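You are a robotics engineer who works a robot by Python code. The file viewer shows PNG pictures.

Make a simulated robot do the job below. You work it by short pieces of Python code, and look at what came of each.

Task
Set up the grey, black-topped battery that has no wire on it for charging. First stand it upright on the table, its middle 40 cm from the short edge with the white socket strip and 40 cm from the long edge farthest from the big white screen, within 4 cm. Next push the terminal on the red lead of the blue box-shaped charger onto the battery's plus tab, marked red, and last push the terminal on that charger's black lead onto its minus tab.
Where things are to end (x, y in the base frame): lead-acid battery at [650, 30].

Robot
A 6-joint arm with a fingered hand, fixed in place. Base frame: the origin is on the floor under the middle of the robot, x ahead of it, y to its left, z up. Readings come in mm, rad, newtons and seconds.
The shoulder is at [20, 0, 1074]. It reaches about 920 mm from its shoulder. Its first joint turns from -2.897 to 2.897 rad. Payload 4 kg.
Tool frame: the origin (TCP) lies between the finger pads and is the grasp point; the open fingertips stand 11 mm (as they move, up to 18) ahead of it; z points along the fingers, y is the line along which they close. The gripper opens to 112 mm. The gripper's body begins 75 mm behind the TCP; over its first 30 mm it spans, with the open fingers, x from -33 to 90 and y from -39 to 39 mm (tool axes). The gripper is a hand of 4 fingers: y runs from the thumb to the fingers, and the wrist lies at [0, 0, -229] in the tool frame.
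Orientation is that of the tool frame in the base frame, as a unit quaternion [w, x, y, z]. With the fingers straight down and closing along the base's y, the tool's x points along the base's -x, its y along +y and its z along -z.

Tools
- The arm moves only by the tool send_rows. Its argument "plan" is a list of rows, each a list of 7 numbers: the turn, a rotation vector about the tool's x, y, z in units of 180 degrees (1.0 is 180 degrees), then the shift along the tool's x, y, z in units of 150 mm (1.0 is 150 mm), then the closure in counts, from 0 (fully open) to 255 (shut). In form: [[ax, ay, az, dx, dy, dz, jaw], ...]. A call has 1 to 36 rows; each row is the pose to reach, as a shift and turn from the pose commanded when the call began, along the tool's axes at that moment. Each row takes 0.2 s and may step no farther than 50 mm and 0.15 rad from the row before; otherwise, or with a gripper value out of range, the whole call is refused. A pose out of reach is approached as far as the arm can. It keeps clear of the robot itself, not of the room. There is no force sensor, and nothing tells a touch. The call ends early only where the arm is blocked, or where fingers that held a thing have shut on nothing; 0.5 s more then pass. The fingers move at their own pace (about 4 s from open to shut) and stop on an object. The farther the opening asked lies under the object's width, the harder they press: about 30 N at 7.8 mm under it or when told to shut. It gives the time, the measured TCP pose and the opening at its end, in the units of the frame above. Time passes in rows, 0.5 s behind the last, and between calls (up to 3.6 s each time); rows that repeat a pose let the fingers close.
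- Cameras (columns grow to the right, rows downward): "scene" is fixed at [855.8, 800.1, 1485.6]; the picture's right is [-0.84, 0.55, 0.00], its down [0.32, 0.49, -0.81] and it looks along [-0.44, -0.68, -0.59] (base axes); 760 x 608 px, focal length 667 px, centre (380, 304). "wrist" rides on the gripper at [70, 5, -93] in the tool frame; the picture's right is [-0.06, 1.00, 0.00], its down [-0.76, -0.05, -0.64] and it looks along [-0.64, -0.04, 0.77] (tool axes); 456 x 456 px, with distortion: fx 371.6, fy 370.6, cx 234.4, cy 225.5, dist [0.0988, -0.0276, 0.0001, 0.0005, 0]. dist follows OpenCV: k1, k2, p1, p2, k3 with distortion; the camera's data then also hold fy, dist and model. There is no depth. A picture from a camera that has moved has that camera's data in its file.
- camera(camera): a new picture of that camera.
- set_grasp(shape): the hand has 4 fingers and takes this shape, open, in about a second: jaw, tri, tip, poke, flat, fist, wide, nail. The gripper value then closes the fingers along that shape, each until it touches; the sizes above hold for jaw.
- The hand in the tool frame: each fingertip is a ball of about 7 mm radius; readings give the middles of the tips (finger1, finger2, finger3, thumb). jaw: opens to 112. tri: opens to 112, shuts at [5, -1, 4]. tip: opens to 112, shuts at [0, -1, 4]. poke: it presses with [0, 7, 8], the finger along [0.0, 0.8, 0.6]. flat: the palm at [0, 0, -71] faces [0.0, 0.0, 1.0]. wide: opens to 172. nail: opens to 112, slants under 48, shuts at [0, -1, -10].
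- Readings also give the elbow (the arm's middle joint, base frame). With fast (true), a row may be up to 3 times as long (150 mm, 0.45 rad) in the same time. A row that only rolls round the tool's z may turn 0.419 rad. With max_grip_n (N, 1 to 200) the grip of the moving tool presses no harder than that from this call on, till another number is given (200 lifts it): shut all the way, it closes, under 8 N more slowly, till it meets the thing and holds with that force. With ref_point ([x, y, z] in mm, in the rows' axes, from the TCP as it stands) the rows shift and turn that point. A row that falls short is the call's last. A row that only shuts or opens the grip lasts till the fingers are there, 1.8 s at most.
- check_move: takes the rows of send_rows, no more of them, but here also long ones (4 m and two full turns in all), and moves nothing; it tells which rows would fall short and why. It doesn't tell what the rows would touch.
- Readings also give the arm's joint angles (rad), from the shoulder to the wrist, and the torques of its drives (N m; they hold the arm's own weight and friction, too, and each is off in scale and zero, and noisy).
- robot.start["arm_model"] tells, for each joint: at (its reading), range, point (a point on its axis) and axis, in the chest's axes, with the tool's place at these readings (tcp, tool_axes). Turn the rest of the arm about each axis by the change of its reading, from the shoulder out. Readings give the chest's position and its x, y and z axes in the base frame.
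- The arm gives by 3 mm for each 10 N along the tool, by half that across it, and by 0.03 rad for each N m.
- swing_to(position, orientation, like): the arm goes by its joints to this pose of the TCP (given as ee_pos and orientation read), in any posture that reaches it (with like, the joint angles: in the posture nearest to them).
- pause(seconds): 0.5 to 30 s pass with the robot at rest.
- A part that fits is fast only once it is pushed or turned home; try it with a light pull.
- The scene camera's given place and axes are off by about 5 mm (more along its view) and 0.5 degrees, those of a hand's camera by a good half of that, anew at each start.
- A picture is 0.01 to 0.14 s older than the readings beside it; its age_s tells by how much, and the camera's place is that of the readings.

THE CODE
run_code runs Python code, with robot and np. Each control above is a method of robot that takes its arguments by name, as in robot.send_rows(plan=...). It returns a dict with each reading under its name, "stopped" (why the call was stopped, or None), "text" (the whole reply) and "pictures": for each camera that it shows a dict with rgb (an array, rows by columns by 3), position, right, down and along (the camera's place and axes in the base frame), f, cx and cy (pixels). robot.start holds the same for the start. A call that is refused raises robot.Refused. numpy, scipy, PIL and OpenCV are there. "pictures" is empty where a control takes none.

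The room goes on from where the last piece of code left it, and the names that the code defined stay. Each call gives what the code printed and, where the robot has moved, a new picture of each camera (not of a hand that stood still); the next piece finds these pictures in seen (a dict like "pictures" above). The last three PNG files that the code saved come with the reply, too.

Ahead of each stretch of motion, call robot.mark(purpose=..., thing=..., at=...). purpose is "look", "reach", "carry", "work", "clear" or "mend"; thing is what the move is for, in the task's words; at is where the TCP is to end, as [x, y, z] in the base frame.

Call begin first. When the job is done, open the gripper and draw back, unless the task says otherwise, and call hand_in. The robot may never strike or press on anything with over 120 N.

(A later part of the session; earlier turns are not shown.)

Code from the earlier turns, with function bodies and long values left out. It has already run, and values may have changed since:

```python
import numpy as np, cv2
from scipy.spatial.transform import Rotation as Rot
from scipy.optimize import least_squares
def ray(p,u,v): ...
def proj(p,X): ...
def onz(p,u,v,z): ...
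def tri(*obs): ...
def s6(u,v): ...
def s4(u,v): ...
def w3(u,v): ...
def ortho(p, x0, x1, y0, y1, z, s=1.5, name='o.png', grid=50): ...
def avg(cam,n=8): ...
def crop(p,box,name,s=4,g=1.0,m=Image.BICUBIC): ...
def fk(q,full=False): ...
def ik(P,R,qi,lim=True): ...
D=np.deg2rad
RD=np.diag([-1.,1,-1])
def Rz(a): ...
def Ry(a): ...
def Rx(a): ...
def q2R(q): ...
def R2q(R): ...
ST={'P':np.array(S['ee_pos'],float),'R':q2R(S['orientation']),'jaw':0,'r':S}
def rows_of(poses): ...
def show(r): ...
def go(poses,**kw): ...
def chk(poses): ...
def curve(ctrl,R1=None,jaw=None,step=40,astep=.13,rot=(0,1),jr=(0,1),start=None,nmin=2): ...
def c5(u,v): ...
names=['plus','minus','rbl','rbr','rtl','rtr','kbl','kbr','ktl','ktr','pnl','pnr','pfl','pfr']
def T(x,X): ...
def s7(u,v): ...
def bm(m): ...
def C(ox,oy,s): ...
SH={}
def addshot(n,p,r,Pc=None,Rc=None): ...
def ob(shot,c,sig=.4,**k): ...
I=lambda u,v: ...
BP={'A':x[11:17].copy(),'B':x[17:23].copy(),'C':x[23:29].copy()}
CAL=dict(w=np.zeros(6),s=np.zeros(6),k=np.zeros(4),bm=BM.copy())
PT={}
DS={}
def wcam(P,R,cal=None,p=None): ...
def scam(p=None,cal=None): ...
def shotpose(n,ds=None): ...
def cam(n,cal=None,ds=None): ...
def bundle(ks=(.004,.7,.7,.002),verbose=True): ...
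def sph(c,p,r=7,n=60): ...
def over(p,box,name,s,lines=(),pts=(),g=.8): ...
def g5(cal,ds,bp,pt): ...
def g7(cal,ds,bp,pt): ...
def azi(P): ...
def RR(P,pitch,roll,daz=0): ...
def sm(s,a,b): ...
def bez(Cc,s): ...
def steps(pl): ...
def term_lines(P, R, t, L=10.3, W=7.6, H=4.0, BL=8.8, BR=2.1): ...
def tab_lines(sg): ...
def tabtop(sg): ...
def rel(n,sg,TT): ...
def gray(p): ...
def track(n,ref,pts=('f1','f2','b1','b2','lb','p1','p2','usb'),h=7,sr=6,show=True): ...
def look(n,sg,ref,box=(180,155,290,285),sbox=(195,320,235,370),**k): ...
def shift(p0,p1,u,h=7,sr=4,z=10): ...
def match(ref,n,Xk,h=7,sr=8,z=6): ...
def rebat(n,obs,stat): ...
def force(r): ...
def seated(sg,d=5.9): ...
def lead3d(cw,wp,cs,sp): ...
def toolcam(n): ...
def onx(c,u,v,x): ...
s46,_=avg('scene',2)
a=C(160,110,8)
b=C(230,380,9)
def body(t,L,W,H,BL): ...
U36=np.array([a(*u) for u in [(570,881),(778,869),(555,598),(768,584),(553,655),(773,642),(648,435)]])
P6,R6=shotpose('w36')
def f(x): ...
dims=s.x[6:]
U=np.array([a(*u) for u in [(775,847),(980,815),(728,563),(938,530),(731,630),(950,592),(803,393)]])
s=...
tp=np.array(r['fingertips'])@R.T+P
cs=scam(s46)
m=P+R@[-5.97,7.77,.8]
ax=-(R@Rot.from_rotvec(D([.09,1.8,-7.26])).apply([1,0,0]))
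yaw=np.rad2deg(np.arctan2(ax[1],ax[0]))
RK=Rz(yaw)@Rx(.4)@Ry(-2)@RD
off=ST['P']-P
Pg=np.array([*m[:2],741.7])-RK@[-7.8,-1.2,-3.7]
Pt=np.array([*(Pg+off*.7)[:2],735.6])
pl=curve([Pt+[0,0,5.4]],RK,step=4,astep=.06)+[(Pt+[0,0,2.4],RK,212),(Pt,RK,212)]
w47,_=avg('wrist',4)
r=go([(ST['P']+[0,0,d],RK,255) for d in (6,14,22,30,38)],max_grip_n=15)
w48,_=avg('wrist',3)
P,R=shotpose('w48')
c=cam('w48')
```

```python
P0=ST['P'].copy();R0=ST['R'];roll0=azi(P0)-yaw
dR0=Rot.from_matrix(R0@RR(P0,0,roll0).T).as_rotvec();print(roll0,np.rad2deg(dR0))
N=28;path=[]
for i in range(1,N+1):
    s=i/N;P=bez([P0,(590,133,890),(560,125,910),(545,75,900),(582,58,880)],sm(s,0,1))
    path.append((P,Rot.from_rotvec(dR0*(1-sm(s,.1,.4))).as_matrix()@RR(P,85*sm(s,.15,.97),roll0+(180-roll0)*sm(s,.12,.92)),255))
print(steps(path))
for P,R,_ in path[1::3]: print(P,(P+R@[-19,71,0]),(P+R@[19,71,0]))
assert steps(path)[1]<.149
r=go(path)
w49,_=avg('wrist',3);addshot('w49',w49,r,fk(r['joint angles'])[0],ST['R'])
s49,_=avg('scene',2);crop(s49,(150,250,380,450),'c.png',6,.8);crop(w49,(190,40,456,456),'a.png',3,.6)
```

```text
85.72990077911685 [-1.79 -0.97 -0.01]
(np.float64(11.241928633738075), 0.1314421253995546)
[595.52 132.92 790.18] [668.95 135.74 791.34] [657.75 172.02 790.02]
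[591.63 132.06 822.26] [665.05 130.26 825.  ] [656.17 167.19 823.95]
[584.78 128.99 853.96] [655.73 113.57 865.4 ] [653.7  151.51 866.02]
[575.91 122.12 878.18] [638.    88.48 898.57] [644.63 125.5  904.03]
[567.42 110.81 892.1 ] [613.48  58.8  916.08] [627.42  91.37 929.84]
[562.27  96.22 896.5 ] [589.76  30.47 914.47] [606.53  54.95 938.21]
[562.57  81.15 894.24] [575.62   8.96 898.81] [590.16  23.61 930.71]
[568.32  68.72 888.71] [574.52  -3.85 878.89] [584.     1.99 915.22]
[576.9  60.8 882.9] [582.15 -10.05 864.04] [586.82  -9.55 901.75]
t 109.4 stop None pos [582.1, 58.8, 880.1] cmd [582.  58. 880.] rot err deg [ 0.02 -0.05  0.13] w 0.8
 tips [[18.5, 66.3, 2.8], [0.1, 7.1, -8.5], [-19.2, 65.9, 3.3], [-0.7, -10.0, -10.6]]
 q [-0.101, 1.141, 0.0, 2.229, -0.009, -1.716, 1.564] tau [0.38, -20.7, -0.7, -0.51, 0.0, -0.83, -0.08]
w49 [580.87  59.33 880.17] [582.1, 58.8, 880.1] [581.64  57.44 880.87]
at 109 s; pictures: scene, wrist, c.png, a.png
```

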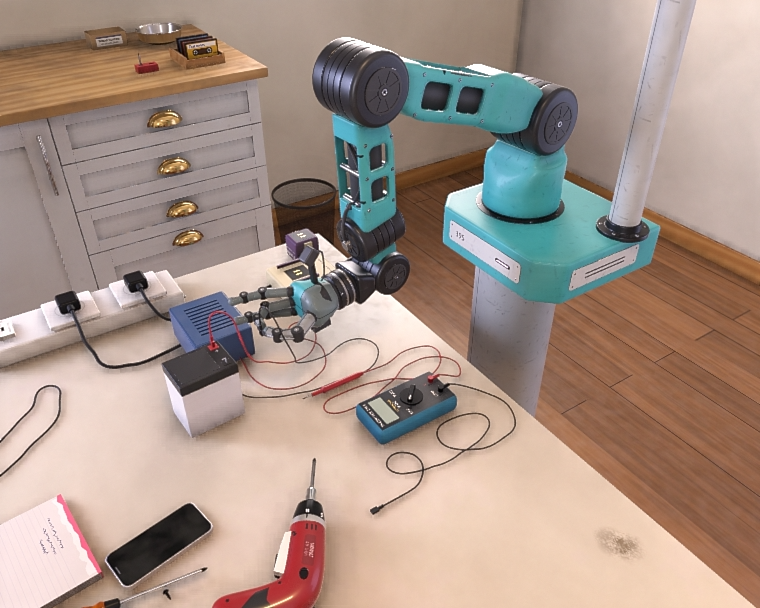

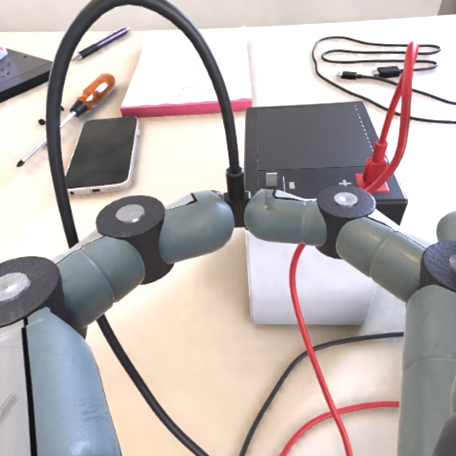

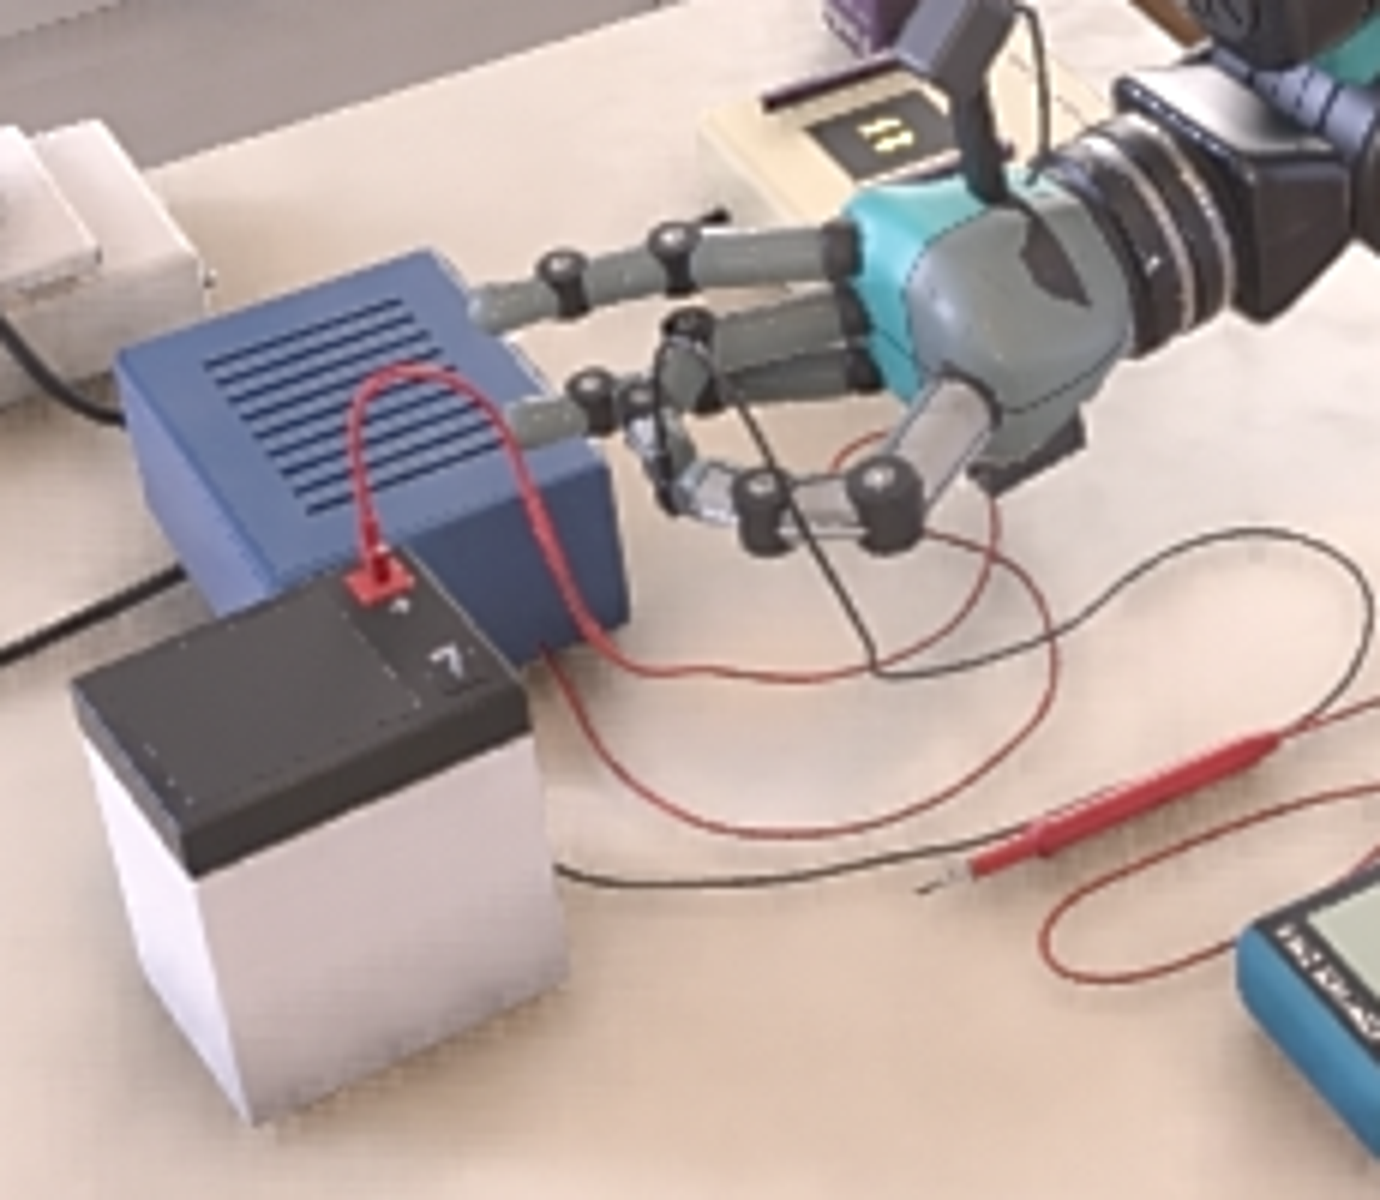

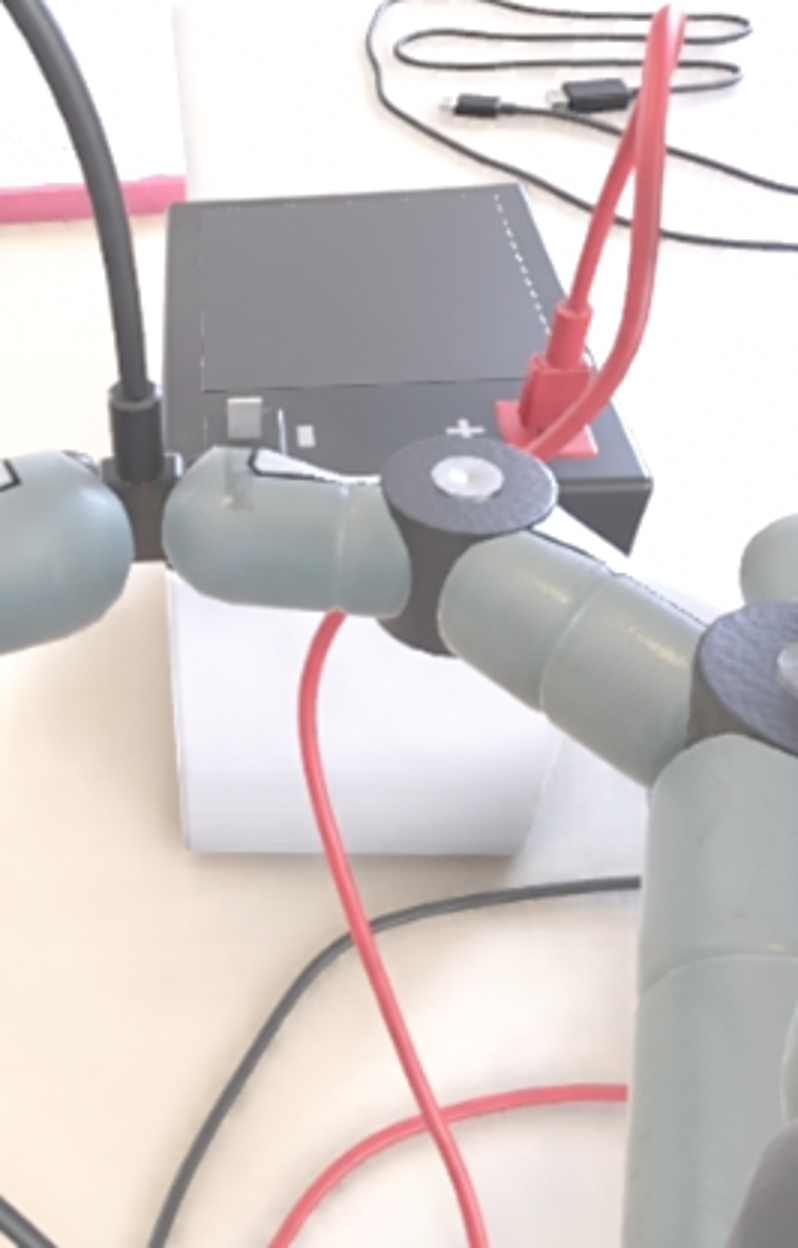

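```python
a=C(190,40,3);b=C(150,250,6)
lead3d(cam('w49'),[a(*u) for u in [(668,10),(650,150),(640,290),(615,370),(570,425),(535,452),(335,615),(308,700),(340,880),(430,1110)]],scam(s49),[b(*p) for p in [(360,410),(380,378),(410,368),(460,382),(500,420),(530,500),(560,580),(590,640),(630,668),(690,670),(780,680),(870,668)]])
P,R=shotpose('w49');TT=np.array([-7.45,-1.5,-2.7,0,5.5,0.])
over(cam('w49'),(195,155,285,245),'b.png',14,term_lines(P,R,TT),g=.5)
over(scam(s49),(240,305,285,350),'c.png',24,term_lines(P,R,TT),g=.7)
```

```text
(412.16666666666663, 42.833333333333336) [array([628.,   9., 902.]), array([626.,  10., 903.]), array([625.,  10., 903.]), array([623.,  11., 904.]), array([622.,  11., 904.]), array([621.,  12., 904.]), array([620.,  12., 904.]), array([620.,  12., 904.])]
(406.16666666666663, 89.5) [array([611.,  12., 896.])]
(402.83333333333337, 136.16666666666669) [array([604.,  12., 885.])]
(394.5, 162.83333333333331) [array([602.,  13., 877.])]
(379.5, 181.16666666666666) [array([601.,  16., 870.])]
(367.83333333333337, 190.16666666666666) [array([601.,  19., 867.])]
(301.1666666666667, 244.5) [array([600.,  39., 840.])]
(292.1666666666667, 272.83333333333337) [array([597.,  42., 826.])]
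(302.8333333333333, 332.8333333333333) [array([581.,  37., 807.])]
(332.83333333333337, 409.5) [array([560.,  25., 787.])]
at 109 s; pictures: b.png, c.png
```

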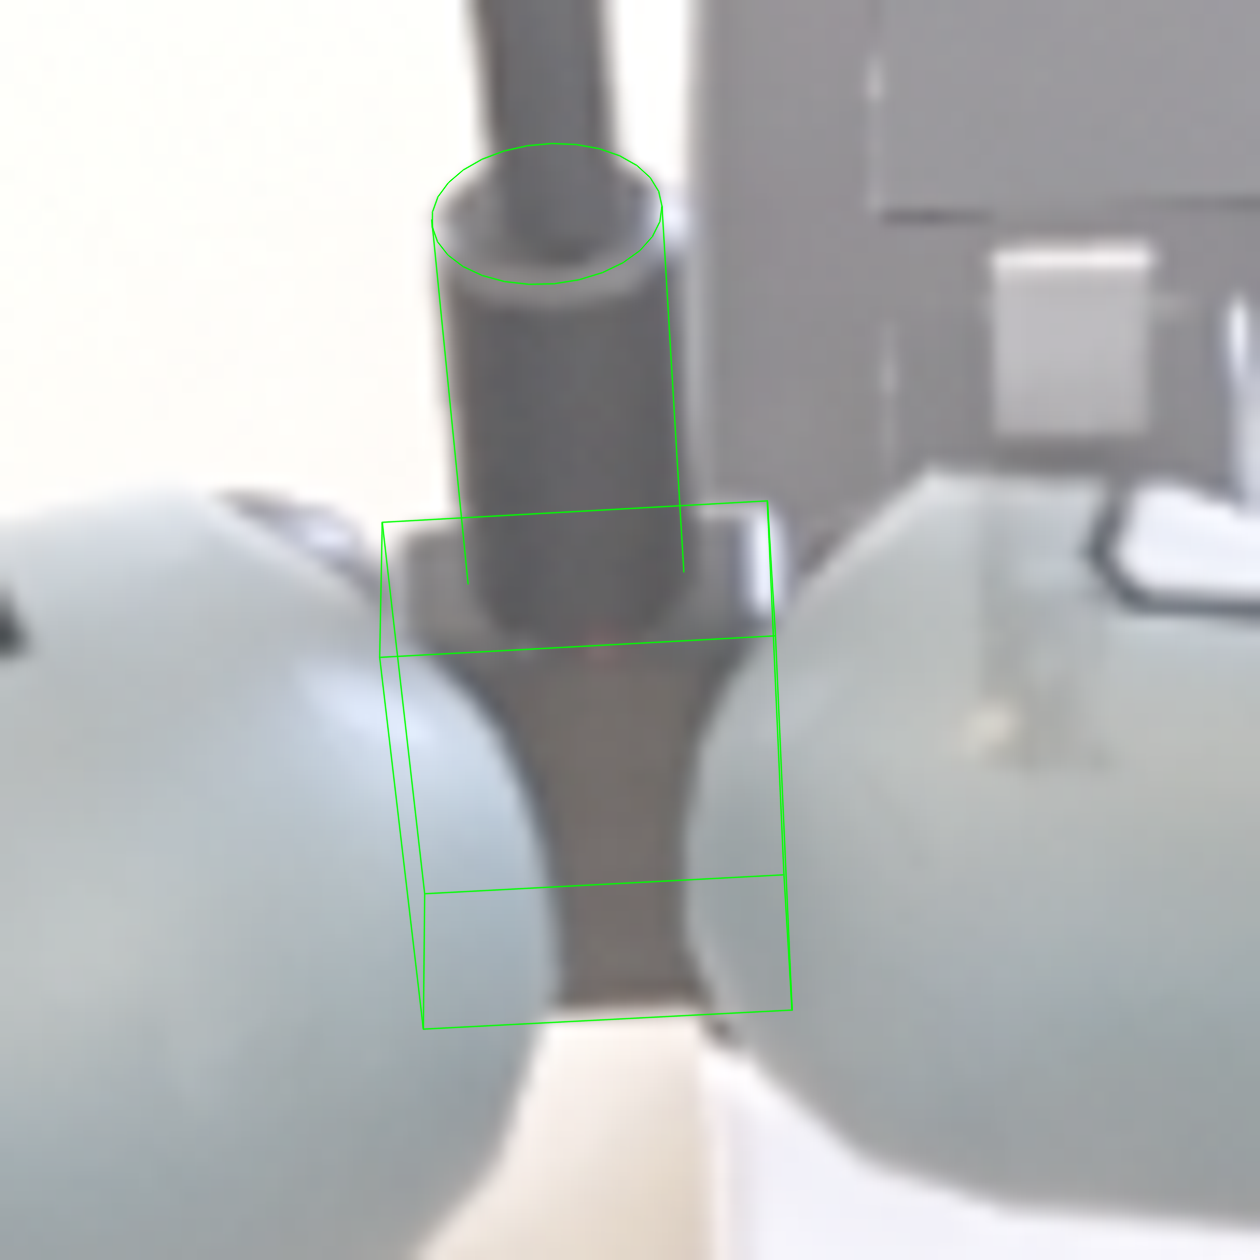

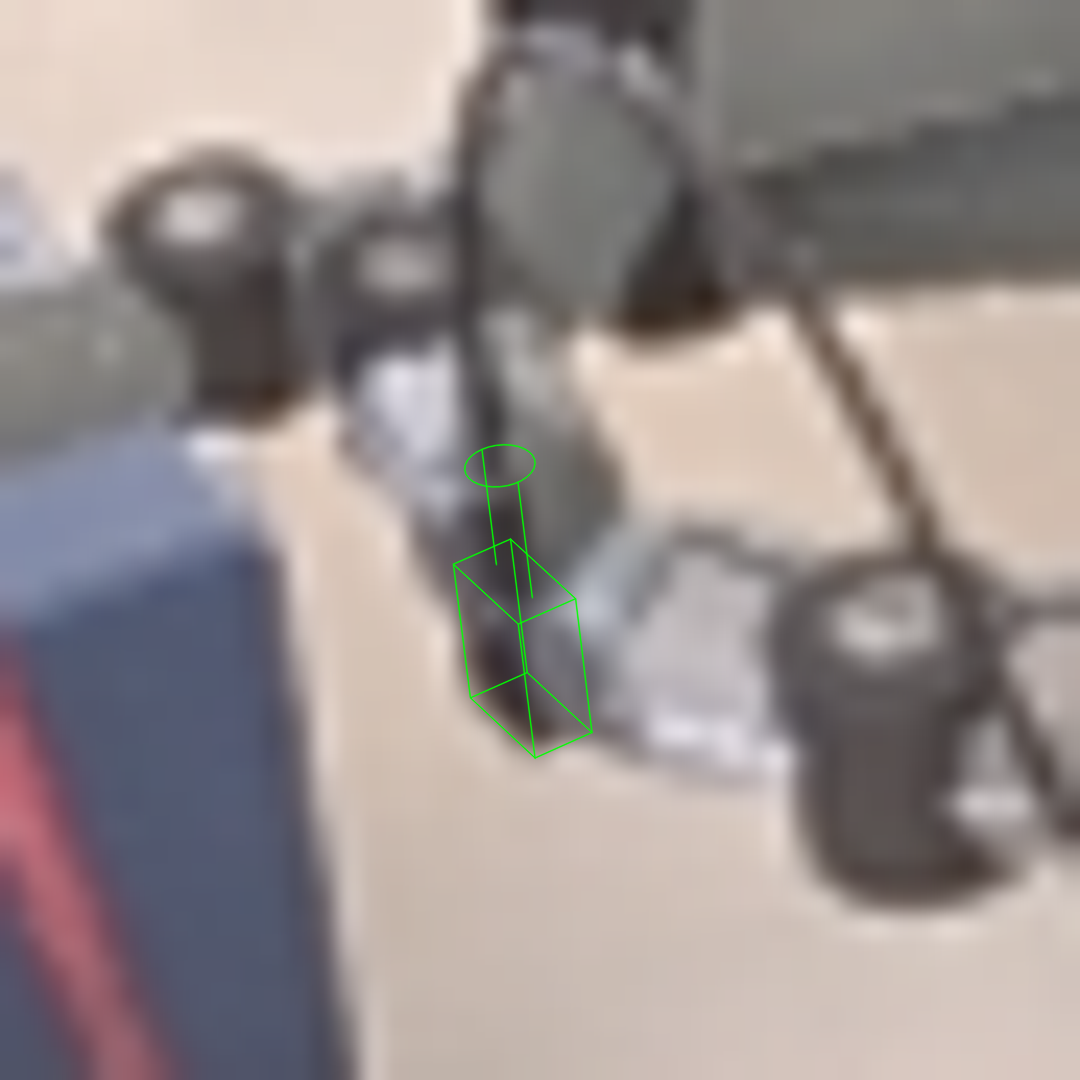

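```python
TT=np.array([-7.5,-1.35,-2.6,0,5.5,0.])
robot.mark(purpose='carry',thing='terminal on the black lead',at=[638,50,858])
pl=curve([(622,57,881),(626,52,878),(630,42,866),(635,42.5,859)],None,step=7)
n=len(pl);pl=[(P,RR(P,85-.5*(i+1)/n,180,daz=1.2*(i+1)/n),j) for i,(P,R,j) in enumerate(pl)]
r=go(pl)
w50,_=avg('wrist',4);addshot('w50',w50,r,fk(r['joint angles'])[0]+[0,.5,0],ST['R'])
s50,_=avg('scene',3);crop(s50,(185,300,305,400),'c.png',10,.7);crop(w50,(120,110,456,456),'a.png',4,.5)
P,R=shotpose('w50');over(cam('w50'),(160,155,290,295),'b.png',9,term_lines(P,R,TT)+tab_lines(1),g=.5)
```

```text
t 112.6 stop None pos [635.1, 40.7, 860.1] cmd [635.   42.5 859. ] rot err deg [-0.1   0.01 -0.35] w 0.8
 tips [[18.5, 66.3, 2.8], [0.1, 7.1, -8.5], [-19.2, 65.9, 3.3], [-0.7, -10.0, -10.6]]
 q [-0.087, 1.187, 0.0, 2.032, 0.147, -1.548, 1.717] tau [0.26, -20.94, -0.85, -1.78, 0.21, -0.76, 0.04]
w50 [634.54  44.05 858.52] [635.1, 40.7, 860.1] [634.32  42.02 859.42]
at 113 s; pictures: scene, wrist, c.png, a.png, b.png
```

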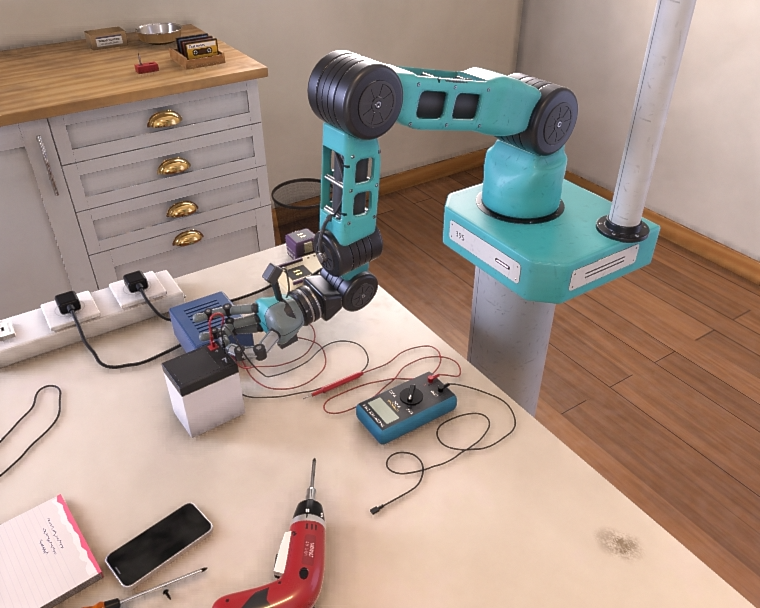

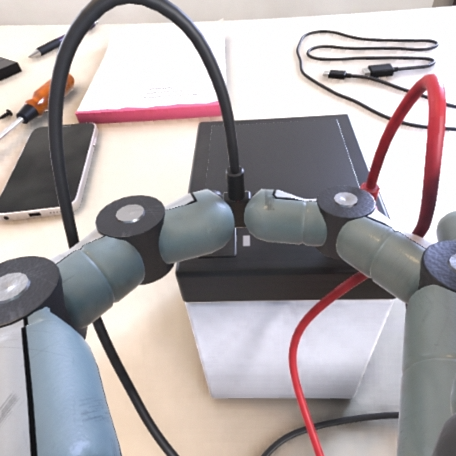

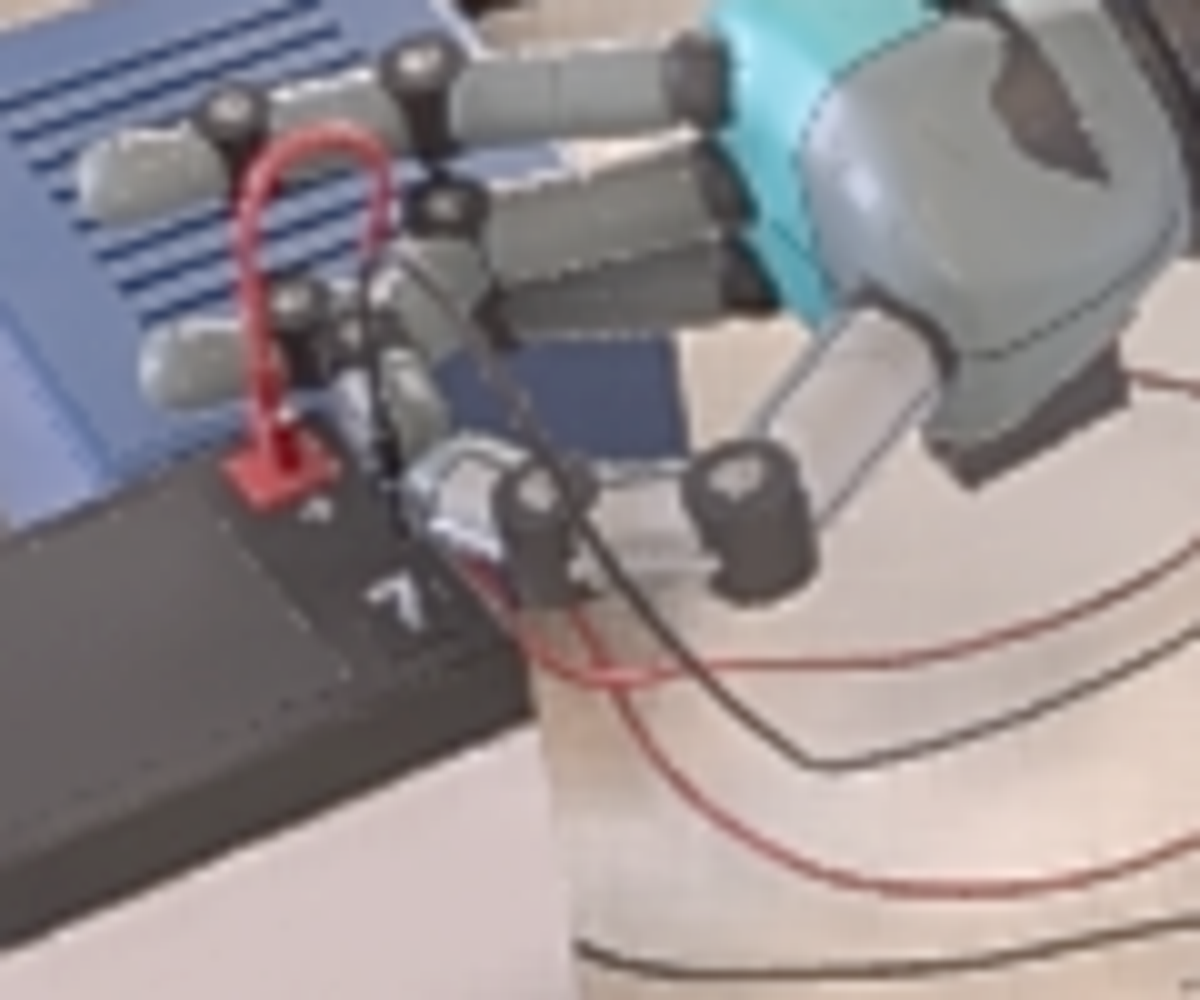

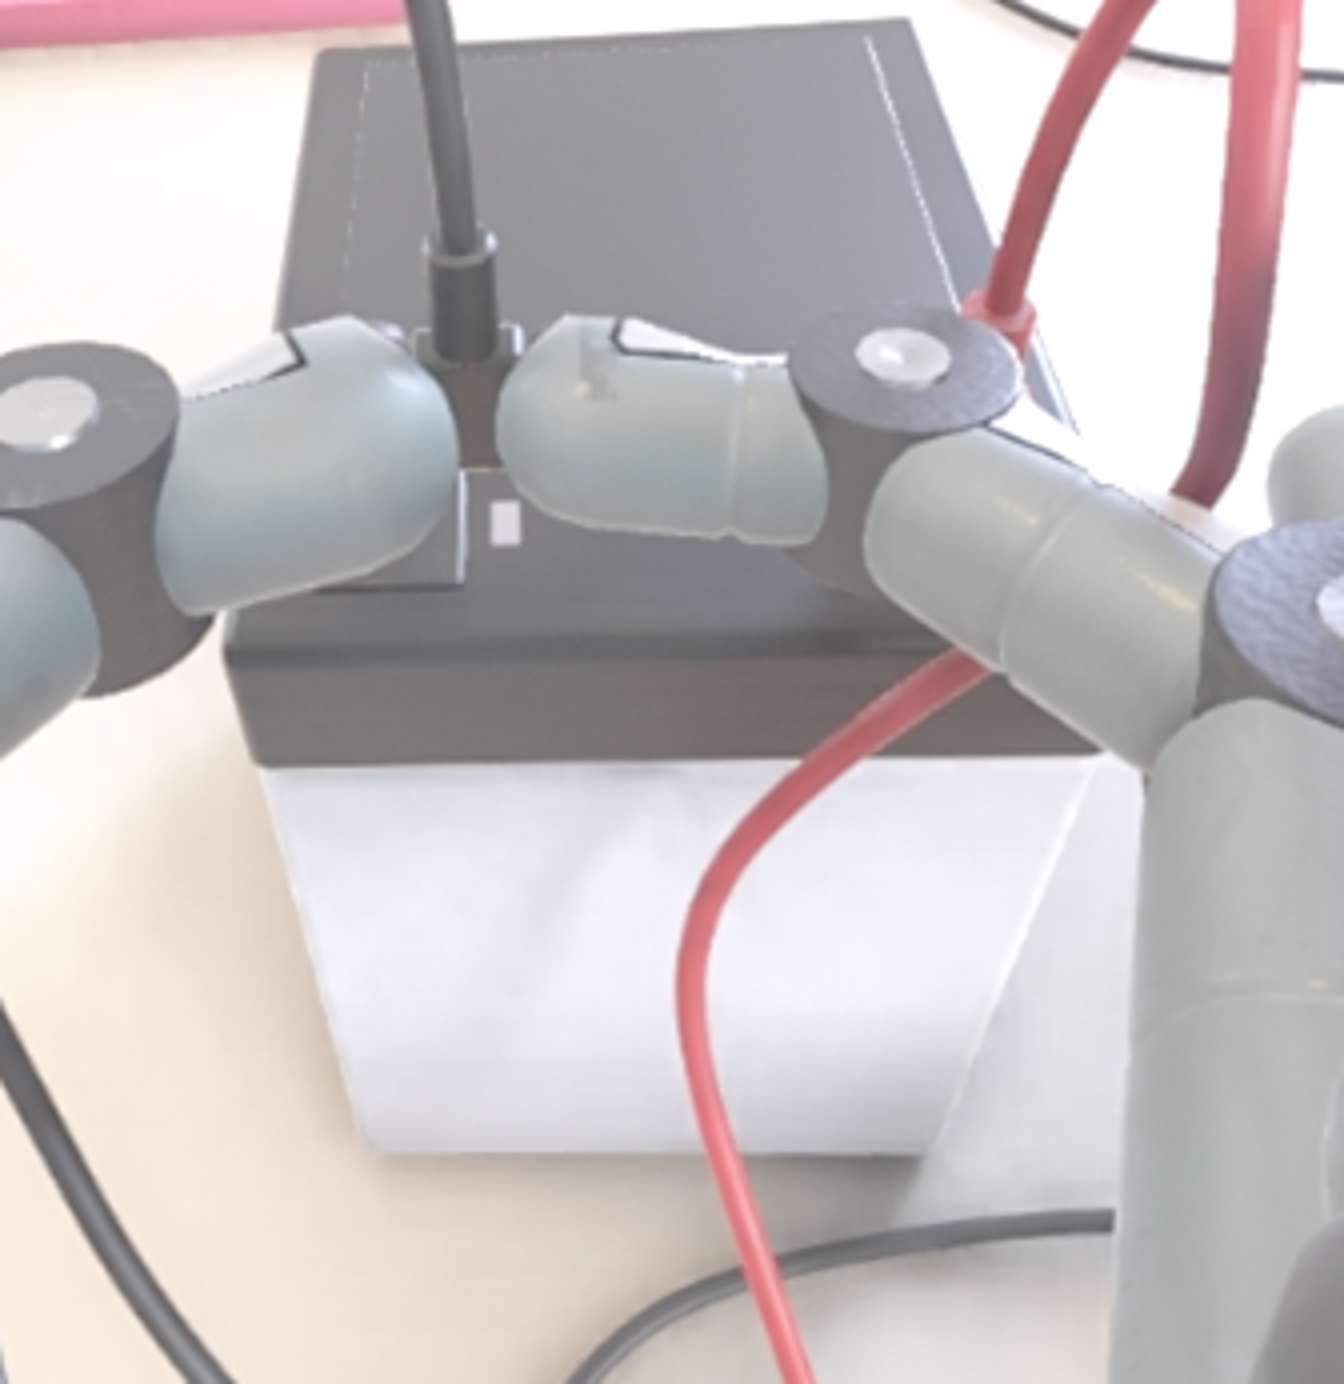

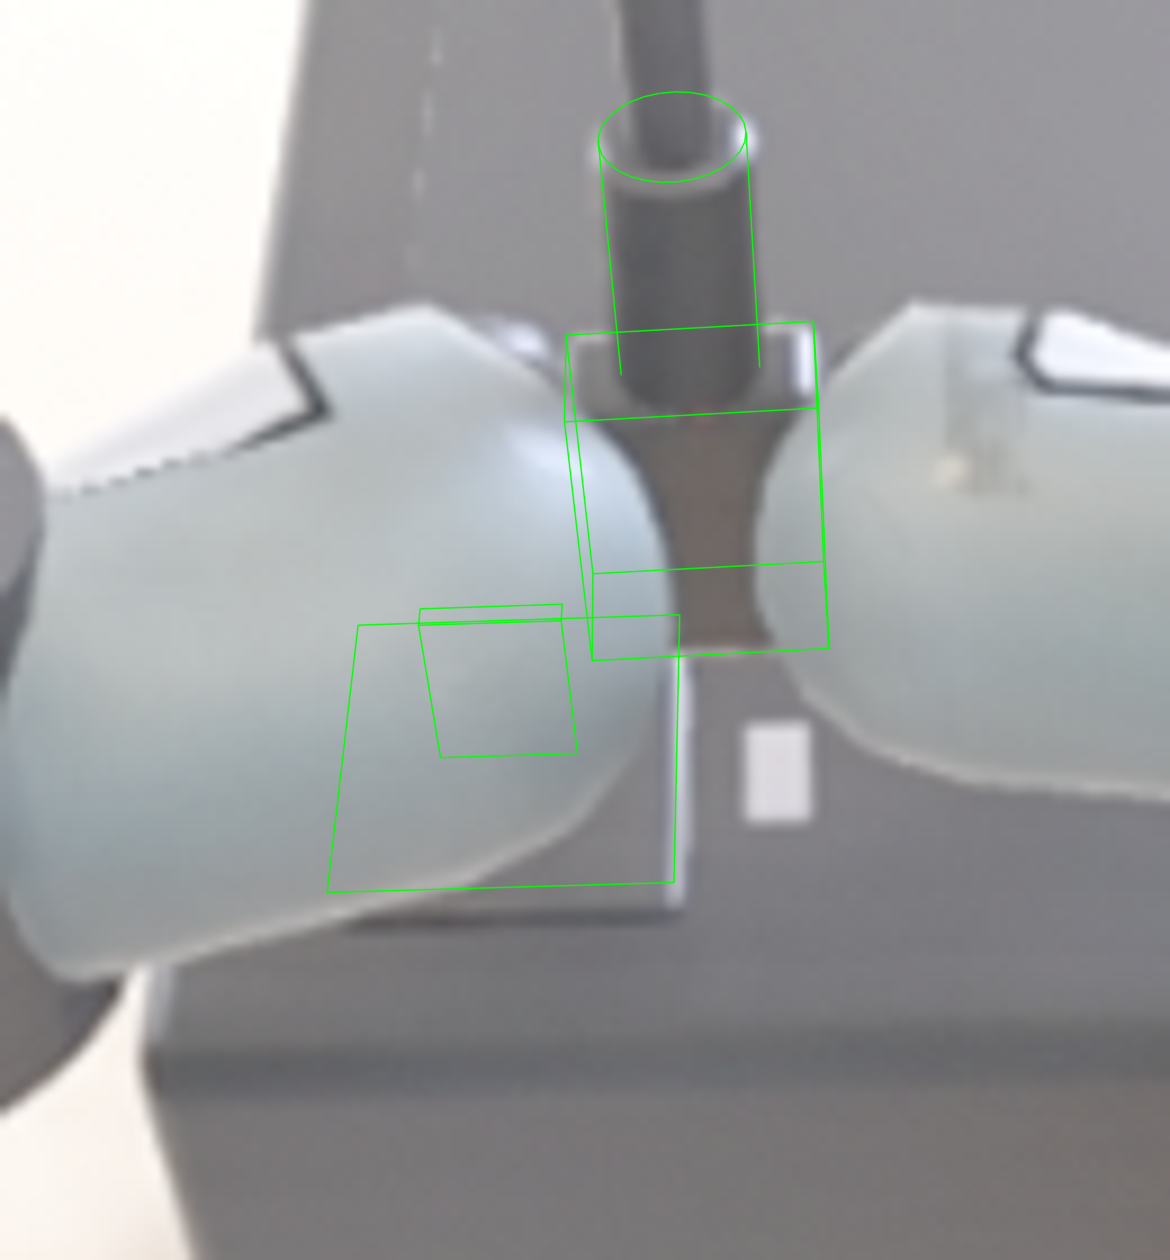

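```python
w,_=avg('wrist',4); s,_=avg('scene',4)
crop(w,(0,0,456,456),'a.png',2,.75)
crop(s,(130,260,330,440),'c.png',5,.8)
print(PT.keys()); print(list(SH.keys())[-12:])
M=dict(zip(names,T(BP['D'],bm(CAL['bm']))))
P,R=shotpose('w50');c=cam('w50')
over(c,(120,110,420,410),'b.png',4,term_lines(P,R,TT)+tab_lines(1)+tab_lines(-1),pts=list(PT.values())+list(M.values()),g=.7)
r=ST['r'];print({k:r[k] for k in r if k not in('pictures','text')})
```

```text
dict_keys(['dt', 'kt', 'l1', 'l2', 'l3', 'l4', 'mt', 'mx', 'pr', 'rt', 'rx', 'd1', 'd2', 'kfl', 'kfr', 'lc', 'led', 'tb', 'tfl', 'tfr', 'trl', 'trr', 'b1', 'b2', 'f1', 'f2', 'usb', 'lb', 'p1', 'p2', 'np', 'usb2'])
['w39', 'w40', 'w41', 'w42', 'w43', 'w44', 'w45', 'w46', 'w47', 'w48', 'w49', 'w50']
{'stopped': None, 'time_s': 112.6, 'ee_pos': [635.1, 40.7, 860.1], 'orientation': [-0.027, 0.74, 0.031, 0.672], 'gripper_width': 0.8, 'shape': 'nail', 'fingertips': [[18.5, 66.3, 2.8], [0.1, 7.1, -8.5], [-19.2, 65.9, 3.3], [-0.7, -10.0, -10.6]], 'joint angles': [-0.087, 1.187, 0.0, 2.032, 0.147, -1.548, 1.717], 'joint torques': [0.26, -20.94, -0.85, -1.78, 0.21, -0.76, 0.04], 'elbow': [391.9, 33.1, 1183.9], "joints allow a turn about the tool's z of": [1.222, -4.712], 'chest position': [-1.1, 0.9, 1074.5], 'chest axes': [[1.0, 0.0, 0.0], [0.0, 1.0, 0.0], [0.0, 0.0, 1.0]]}
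at 113 s; pictures: a.png, c.png, b.png
```

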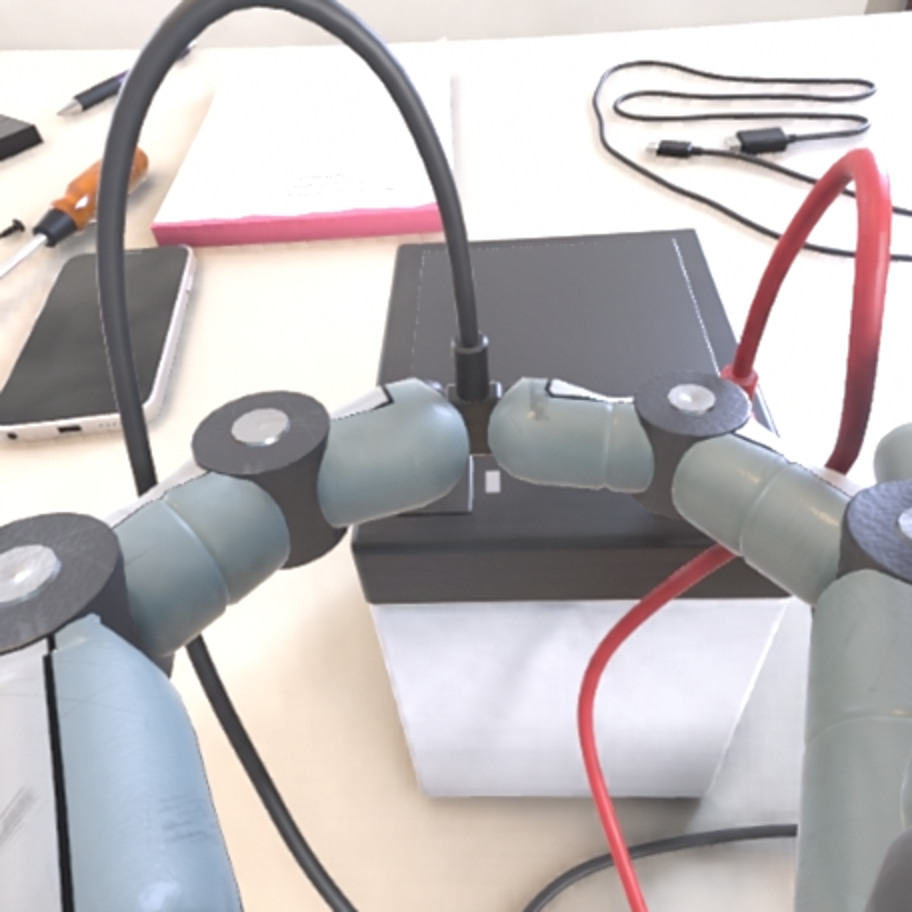

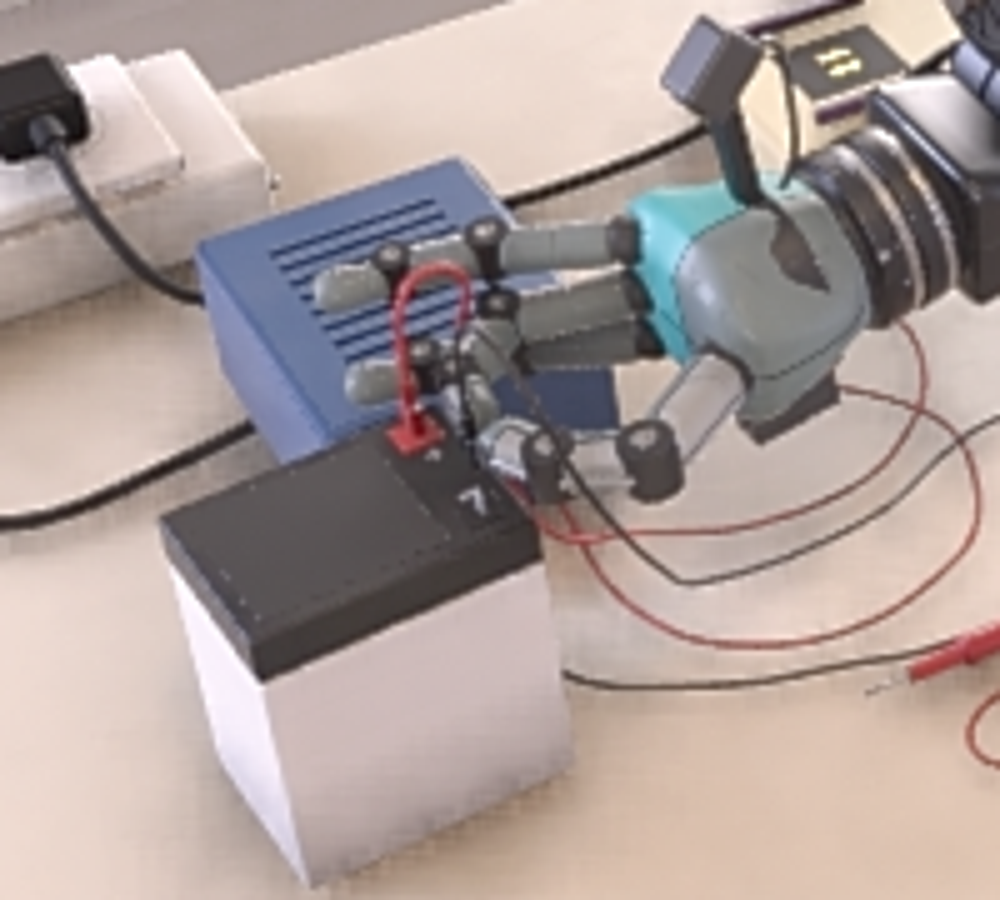

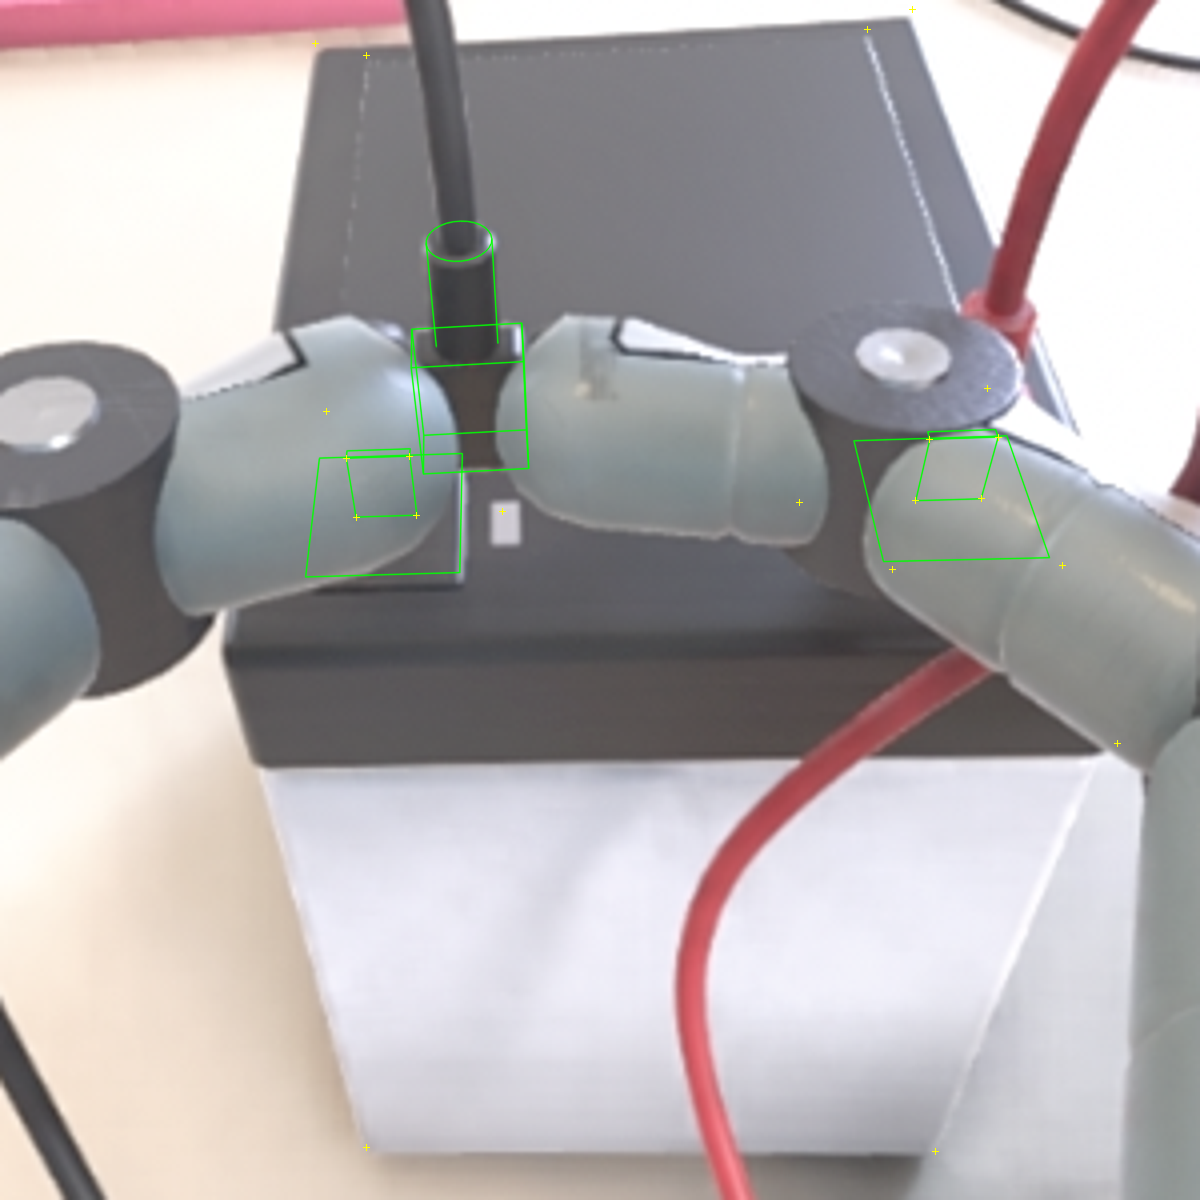

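```python
c4=C(120,110,4);c9=C(160,155,9)
print(c4(506,522),c9(779,773))
print({k:np.round(v,1) for k,v in M.items()})
print({k:np.round(PT[k],1) for k in ['f1','f2','b1','b2','lb','usb','usb2','np','p1','p2']})
obs=[(M['minus'],c9(779,773),.25),(PT['f1'],c4(907,16),.6),(PT['f2'],c4(315,50),.6),(M['pfl'],c4(868,35),.5),(M['pfr'],c4(367,62),.6),(PT['b1'],c4(928,1156),.8),(PT['b2'],c4(367,1151),.6)]
X=np.array([o[0] for o in obs]);U=np.array([o[1] for o in obs]);S=np.array([o[2] for o in obs])[:,None]
n='w50'
f=lambda d:np.r_[((proj(cam(n,None,{n:d}),X)-U)/S).ravel(),d/[.8,.8,.8,.004,.004,.004]]
so=least_squares(f,np.zeros(6),x_scale=[1,1,1,.005,.005,.005]);DS[n]=so.x
print((so.fun[:-6].reshape(-1,2)*S).round(2),so.x[:3],np.rad2deg(so.x[3:]))
rel(n,1,TT)
P,R=shotpose('w50');c=cam('w50')
over(c,(160,155,290,285),'b.png',8,term_lines(P,R,TT)+tab_lines(1)+tab_lines(-1),pts=list(PT.values())+list(M.values()),g=.7)
over(scam(s),(195,320,250,375),'c.png',16,term_lines(P,R,TT)+tab_lines(1)+tab_lines(-1))
```

```text
(246.0, 240.0) (246.05555555555554, 240.38888888888889)
{'plus': array([636.7,  18.6, 841.2]), 'minus': array([635.4,  42. , 841.2]), 'rbl': array([637.3,   4.9, 841.2]), 'rbr': array([637. ,   9.8, 841.2]), 'rtl': array([637.3,   4.9, 848. ]), 'rtr': array([637. ,   9.8, 848. ]), 'kbl': array([634.8,  48.9, 841.2]), 'kbr': array([634.5,  53.8, 841.2]), 'ktl': array([634.8,  48.9, 848. ]), 'ktr': array([634.5,  53.8, 848. ]), 'pnl': array([650.4,   2.1, 840.8]), 'pnr': array([647.2,  58. , 840.8]), 'pfl': array([709.1,   5.5, 840.8]), 'pfr': array([705.9,  61.4, 840.9])}
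{'f1': array([714.5,  -0.1, 840. ]), 'f2': array([710.3,  67.9, 840.1]), 'b1': array([626.6,  -5.3, 739.7]), 'b2': array([622.8,  62.3, 740.1]), 'lb': array([625.1,  -5.7, 826.6]), 'usb': array([955.3, -35.5, 751. ]), 'usb2': array([973.5, -80.4, 743. ]), 'np': array([891.2,  75.5, 750. ]), 'p1': array([629. ,  12.8, 842.3]), 'p2': array([629. ,   1. , 843.1])}
[[-0.13 -0.12]
 [ 1.1   0.2 ]
 [ 0.09 -0.18]
 [-0.32  0.44]
 [-0.33  0.16]
 [ 1.25 -0.58]
 [-0.16  0.15]] [0.58 0.38 0.9 ] [-0.22  0.22 -0.23]
mouth-tabtop [-3.26 -7.66  5.04] ang [-0.26  0.27  1.34] P [635.23  42.63 860.25] cmd [635.   42.5 859. ]
at 113 s; pictures: b.png, c.png
```

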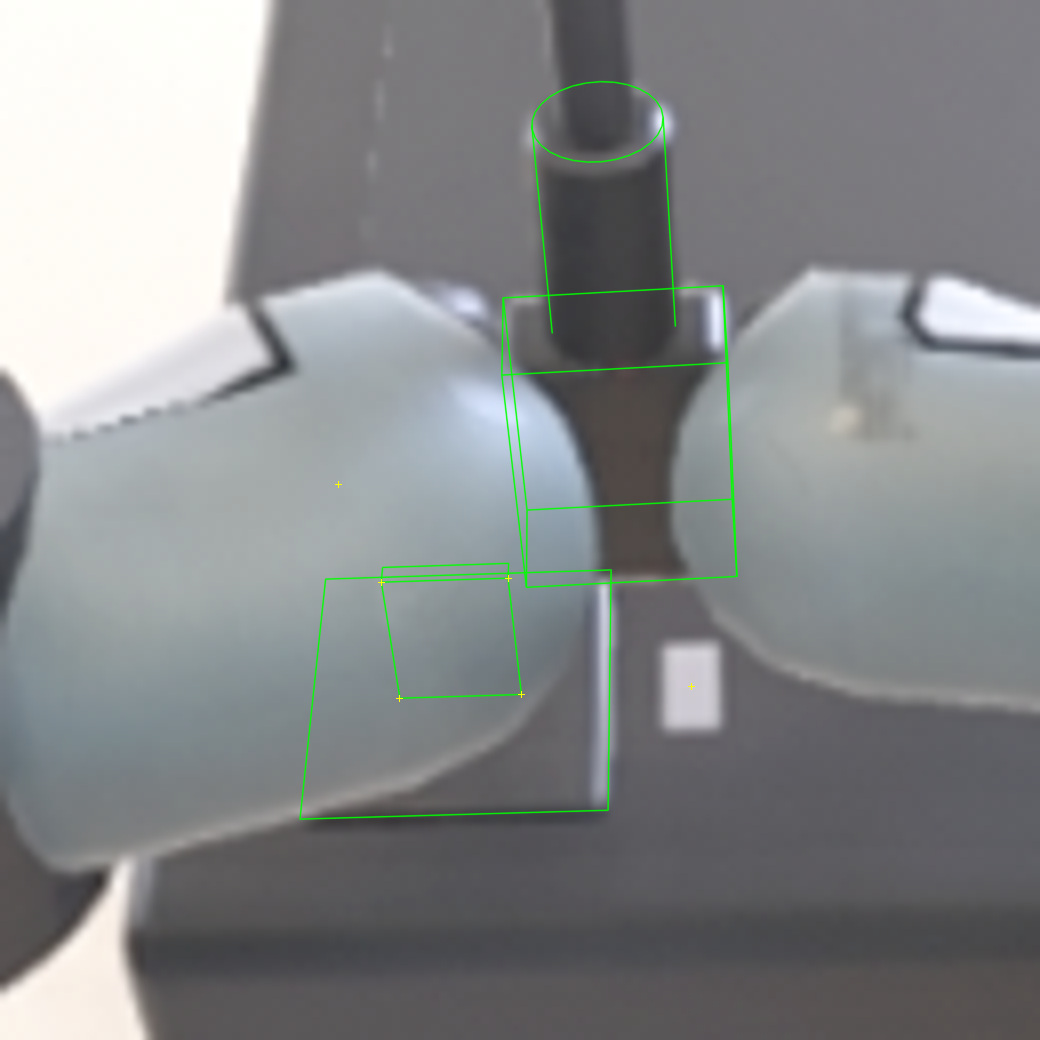

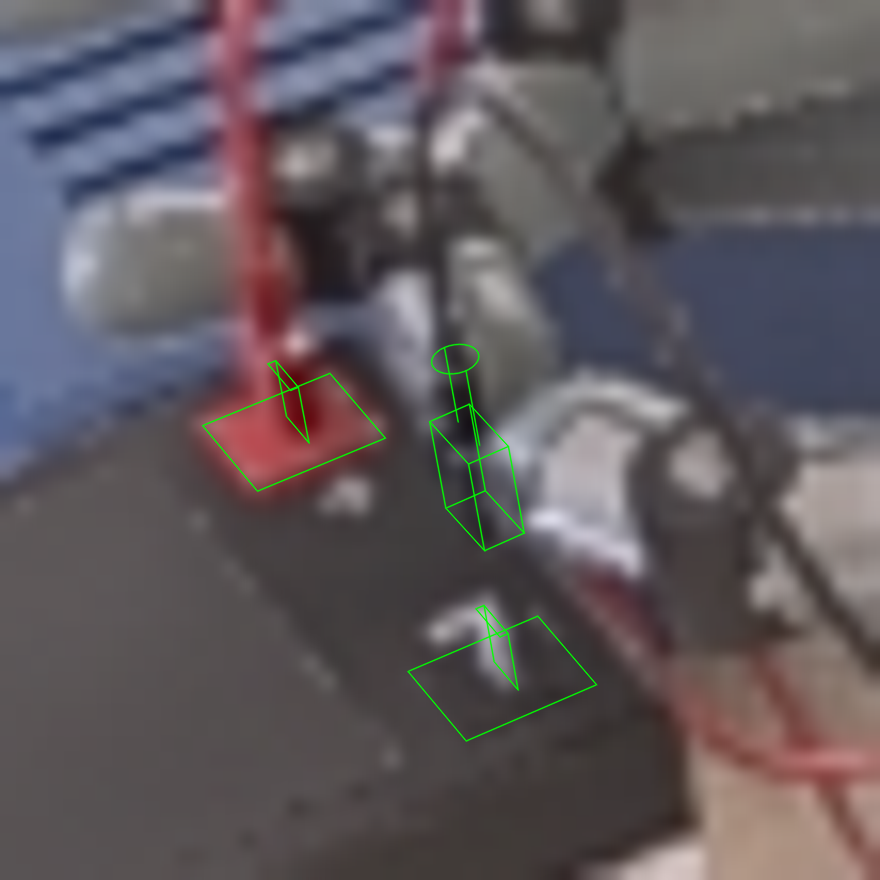

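```python
s50=s;w50=w
robot.mark(purpose='carry',thing='terminal on the black lead',at=[638.5,50.3,857.3])
P1=np.array([638.5,50.3,857.3]);R1=RR(P1,84.5,180,daz=-.8)
ps=curve([[638,44.5,858],P1],R1,step=3.5)
print(len(ps));print(chk(ps))
r=go(ps);force(r);print(r['fingertips'],r['joint angles'])
pts=('f1','f2','b1','b2','lb',M['minus'],M['pfl'])
w51,s51=look('w51',1,'w50',box=(160,155,290,285),sbox=(195,320,250,375),pts=pts)
crop(w51,(0,0,456,456),'a.png',2,.75)
```

```text
4
every row is in reach
fingertips at the last pose, as now bent (base frame): [[647.0, -16.0, 876.0], [629.0, 42.0, 859.0], [643.0, -16.0, 838.0], [626.0, 59.0, 859.0]]
None
t 113.7 stop None pos [637.7, 47.3, 857.0] cmd [638.5  50.3 857.3] rot err deg [-0.05  0.01  0.22] w 0.8
 tips [[18.5, 66.3, 2.8], [0.1, 7.1, -8.5], [-19.2, 65.9, 3.3], [-0.7, -10.0, -10.6]]
 q [-0.063, 1.192, 0.0, 2.014, -0.105, -1.536, 1.466] tau [-0.8, -22.25, -0.77, -0.98, -0.05, -0.81, 0.1]
Fz(up on hand) from J6 0.2, J2 -0.6
[[18.5, 66.3, 2.8], [0.1, 7.1, -8.5], [-19.2, 65.9, 3.3], [-0.7, -10.0, -10.6]] [-0.063, 1.192, 0.0, 2.014, -0.105, -1.536, 1.466]
w51 [638.06  50.6  857.47] [637.7, 47.3, 857.0] [638.28  48.6  857.57]
6 pts, res px [ 0.1 -0.9  0.1  0.4  0.3  0.  -0.4 -0.1 -0.1 -0.1 -0.1  0.3] d [1.   0.57 0.89] [-0.18  0.18 -0.17]
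mouth-tabtop [ 0.54 -0.83  3.03] ang [-0.22  0.24  0.46] P [639.01  49.41 858.24] cmd [638.5  50.3 857.3]
at 114 s; pictures: scene, wrist, b.png, c.png, a.png
```

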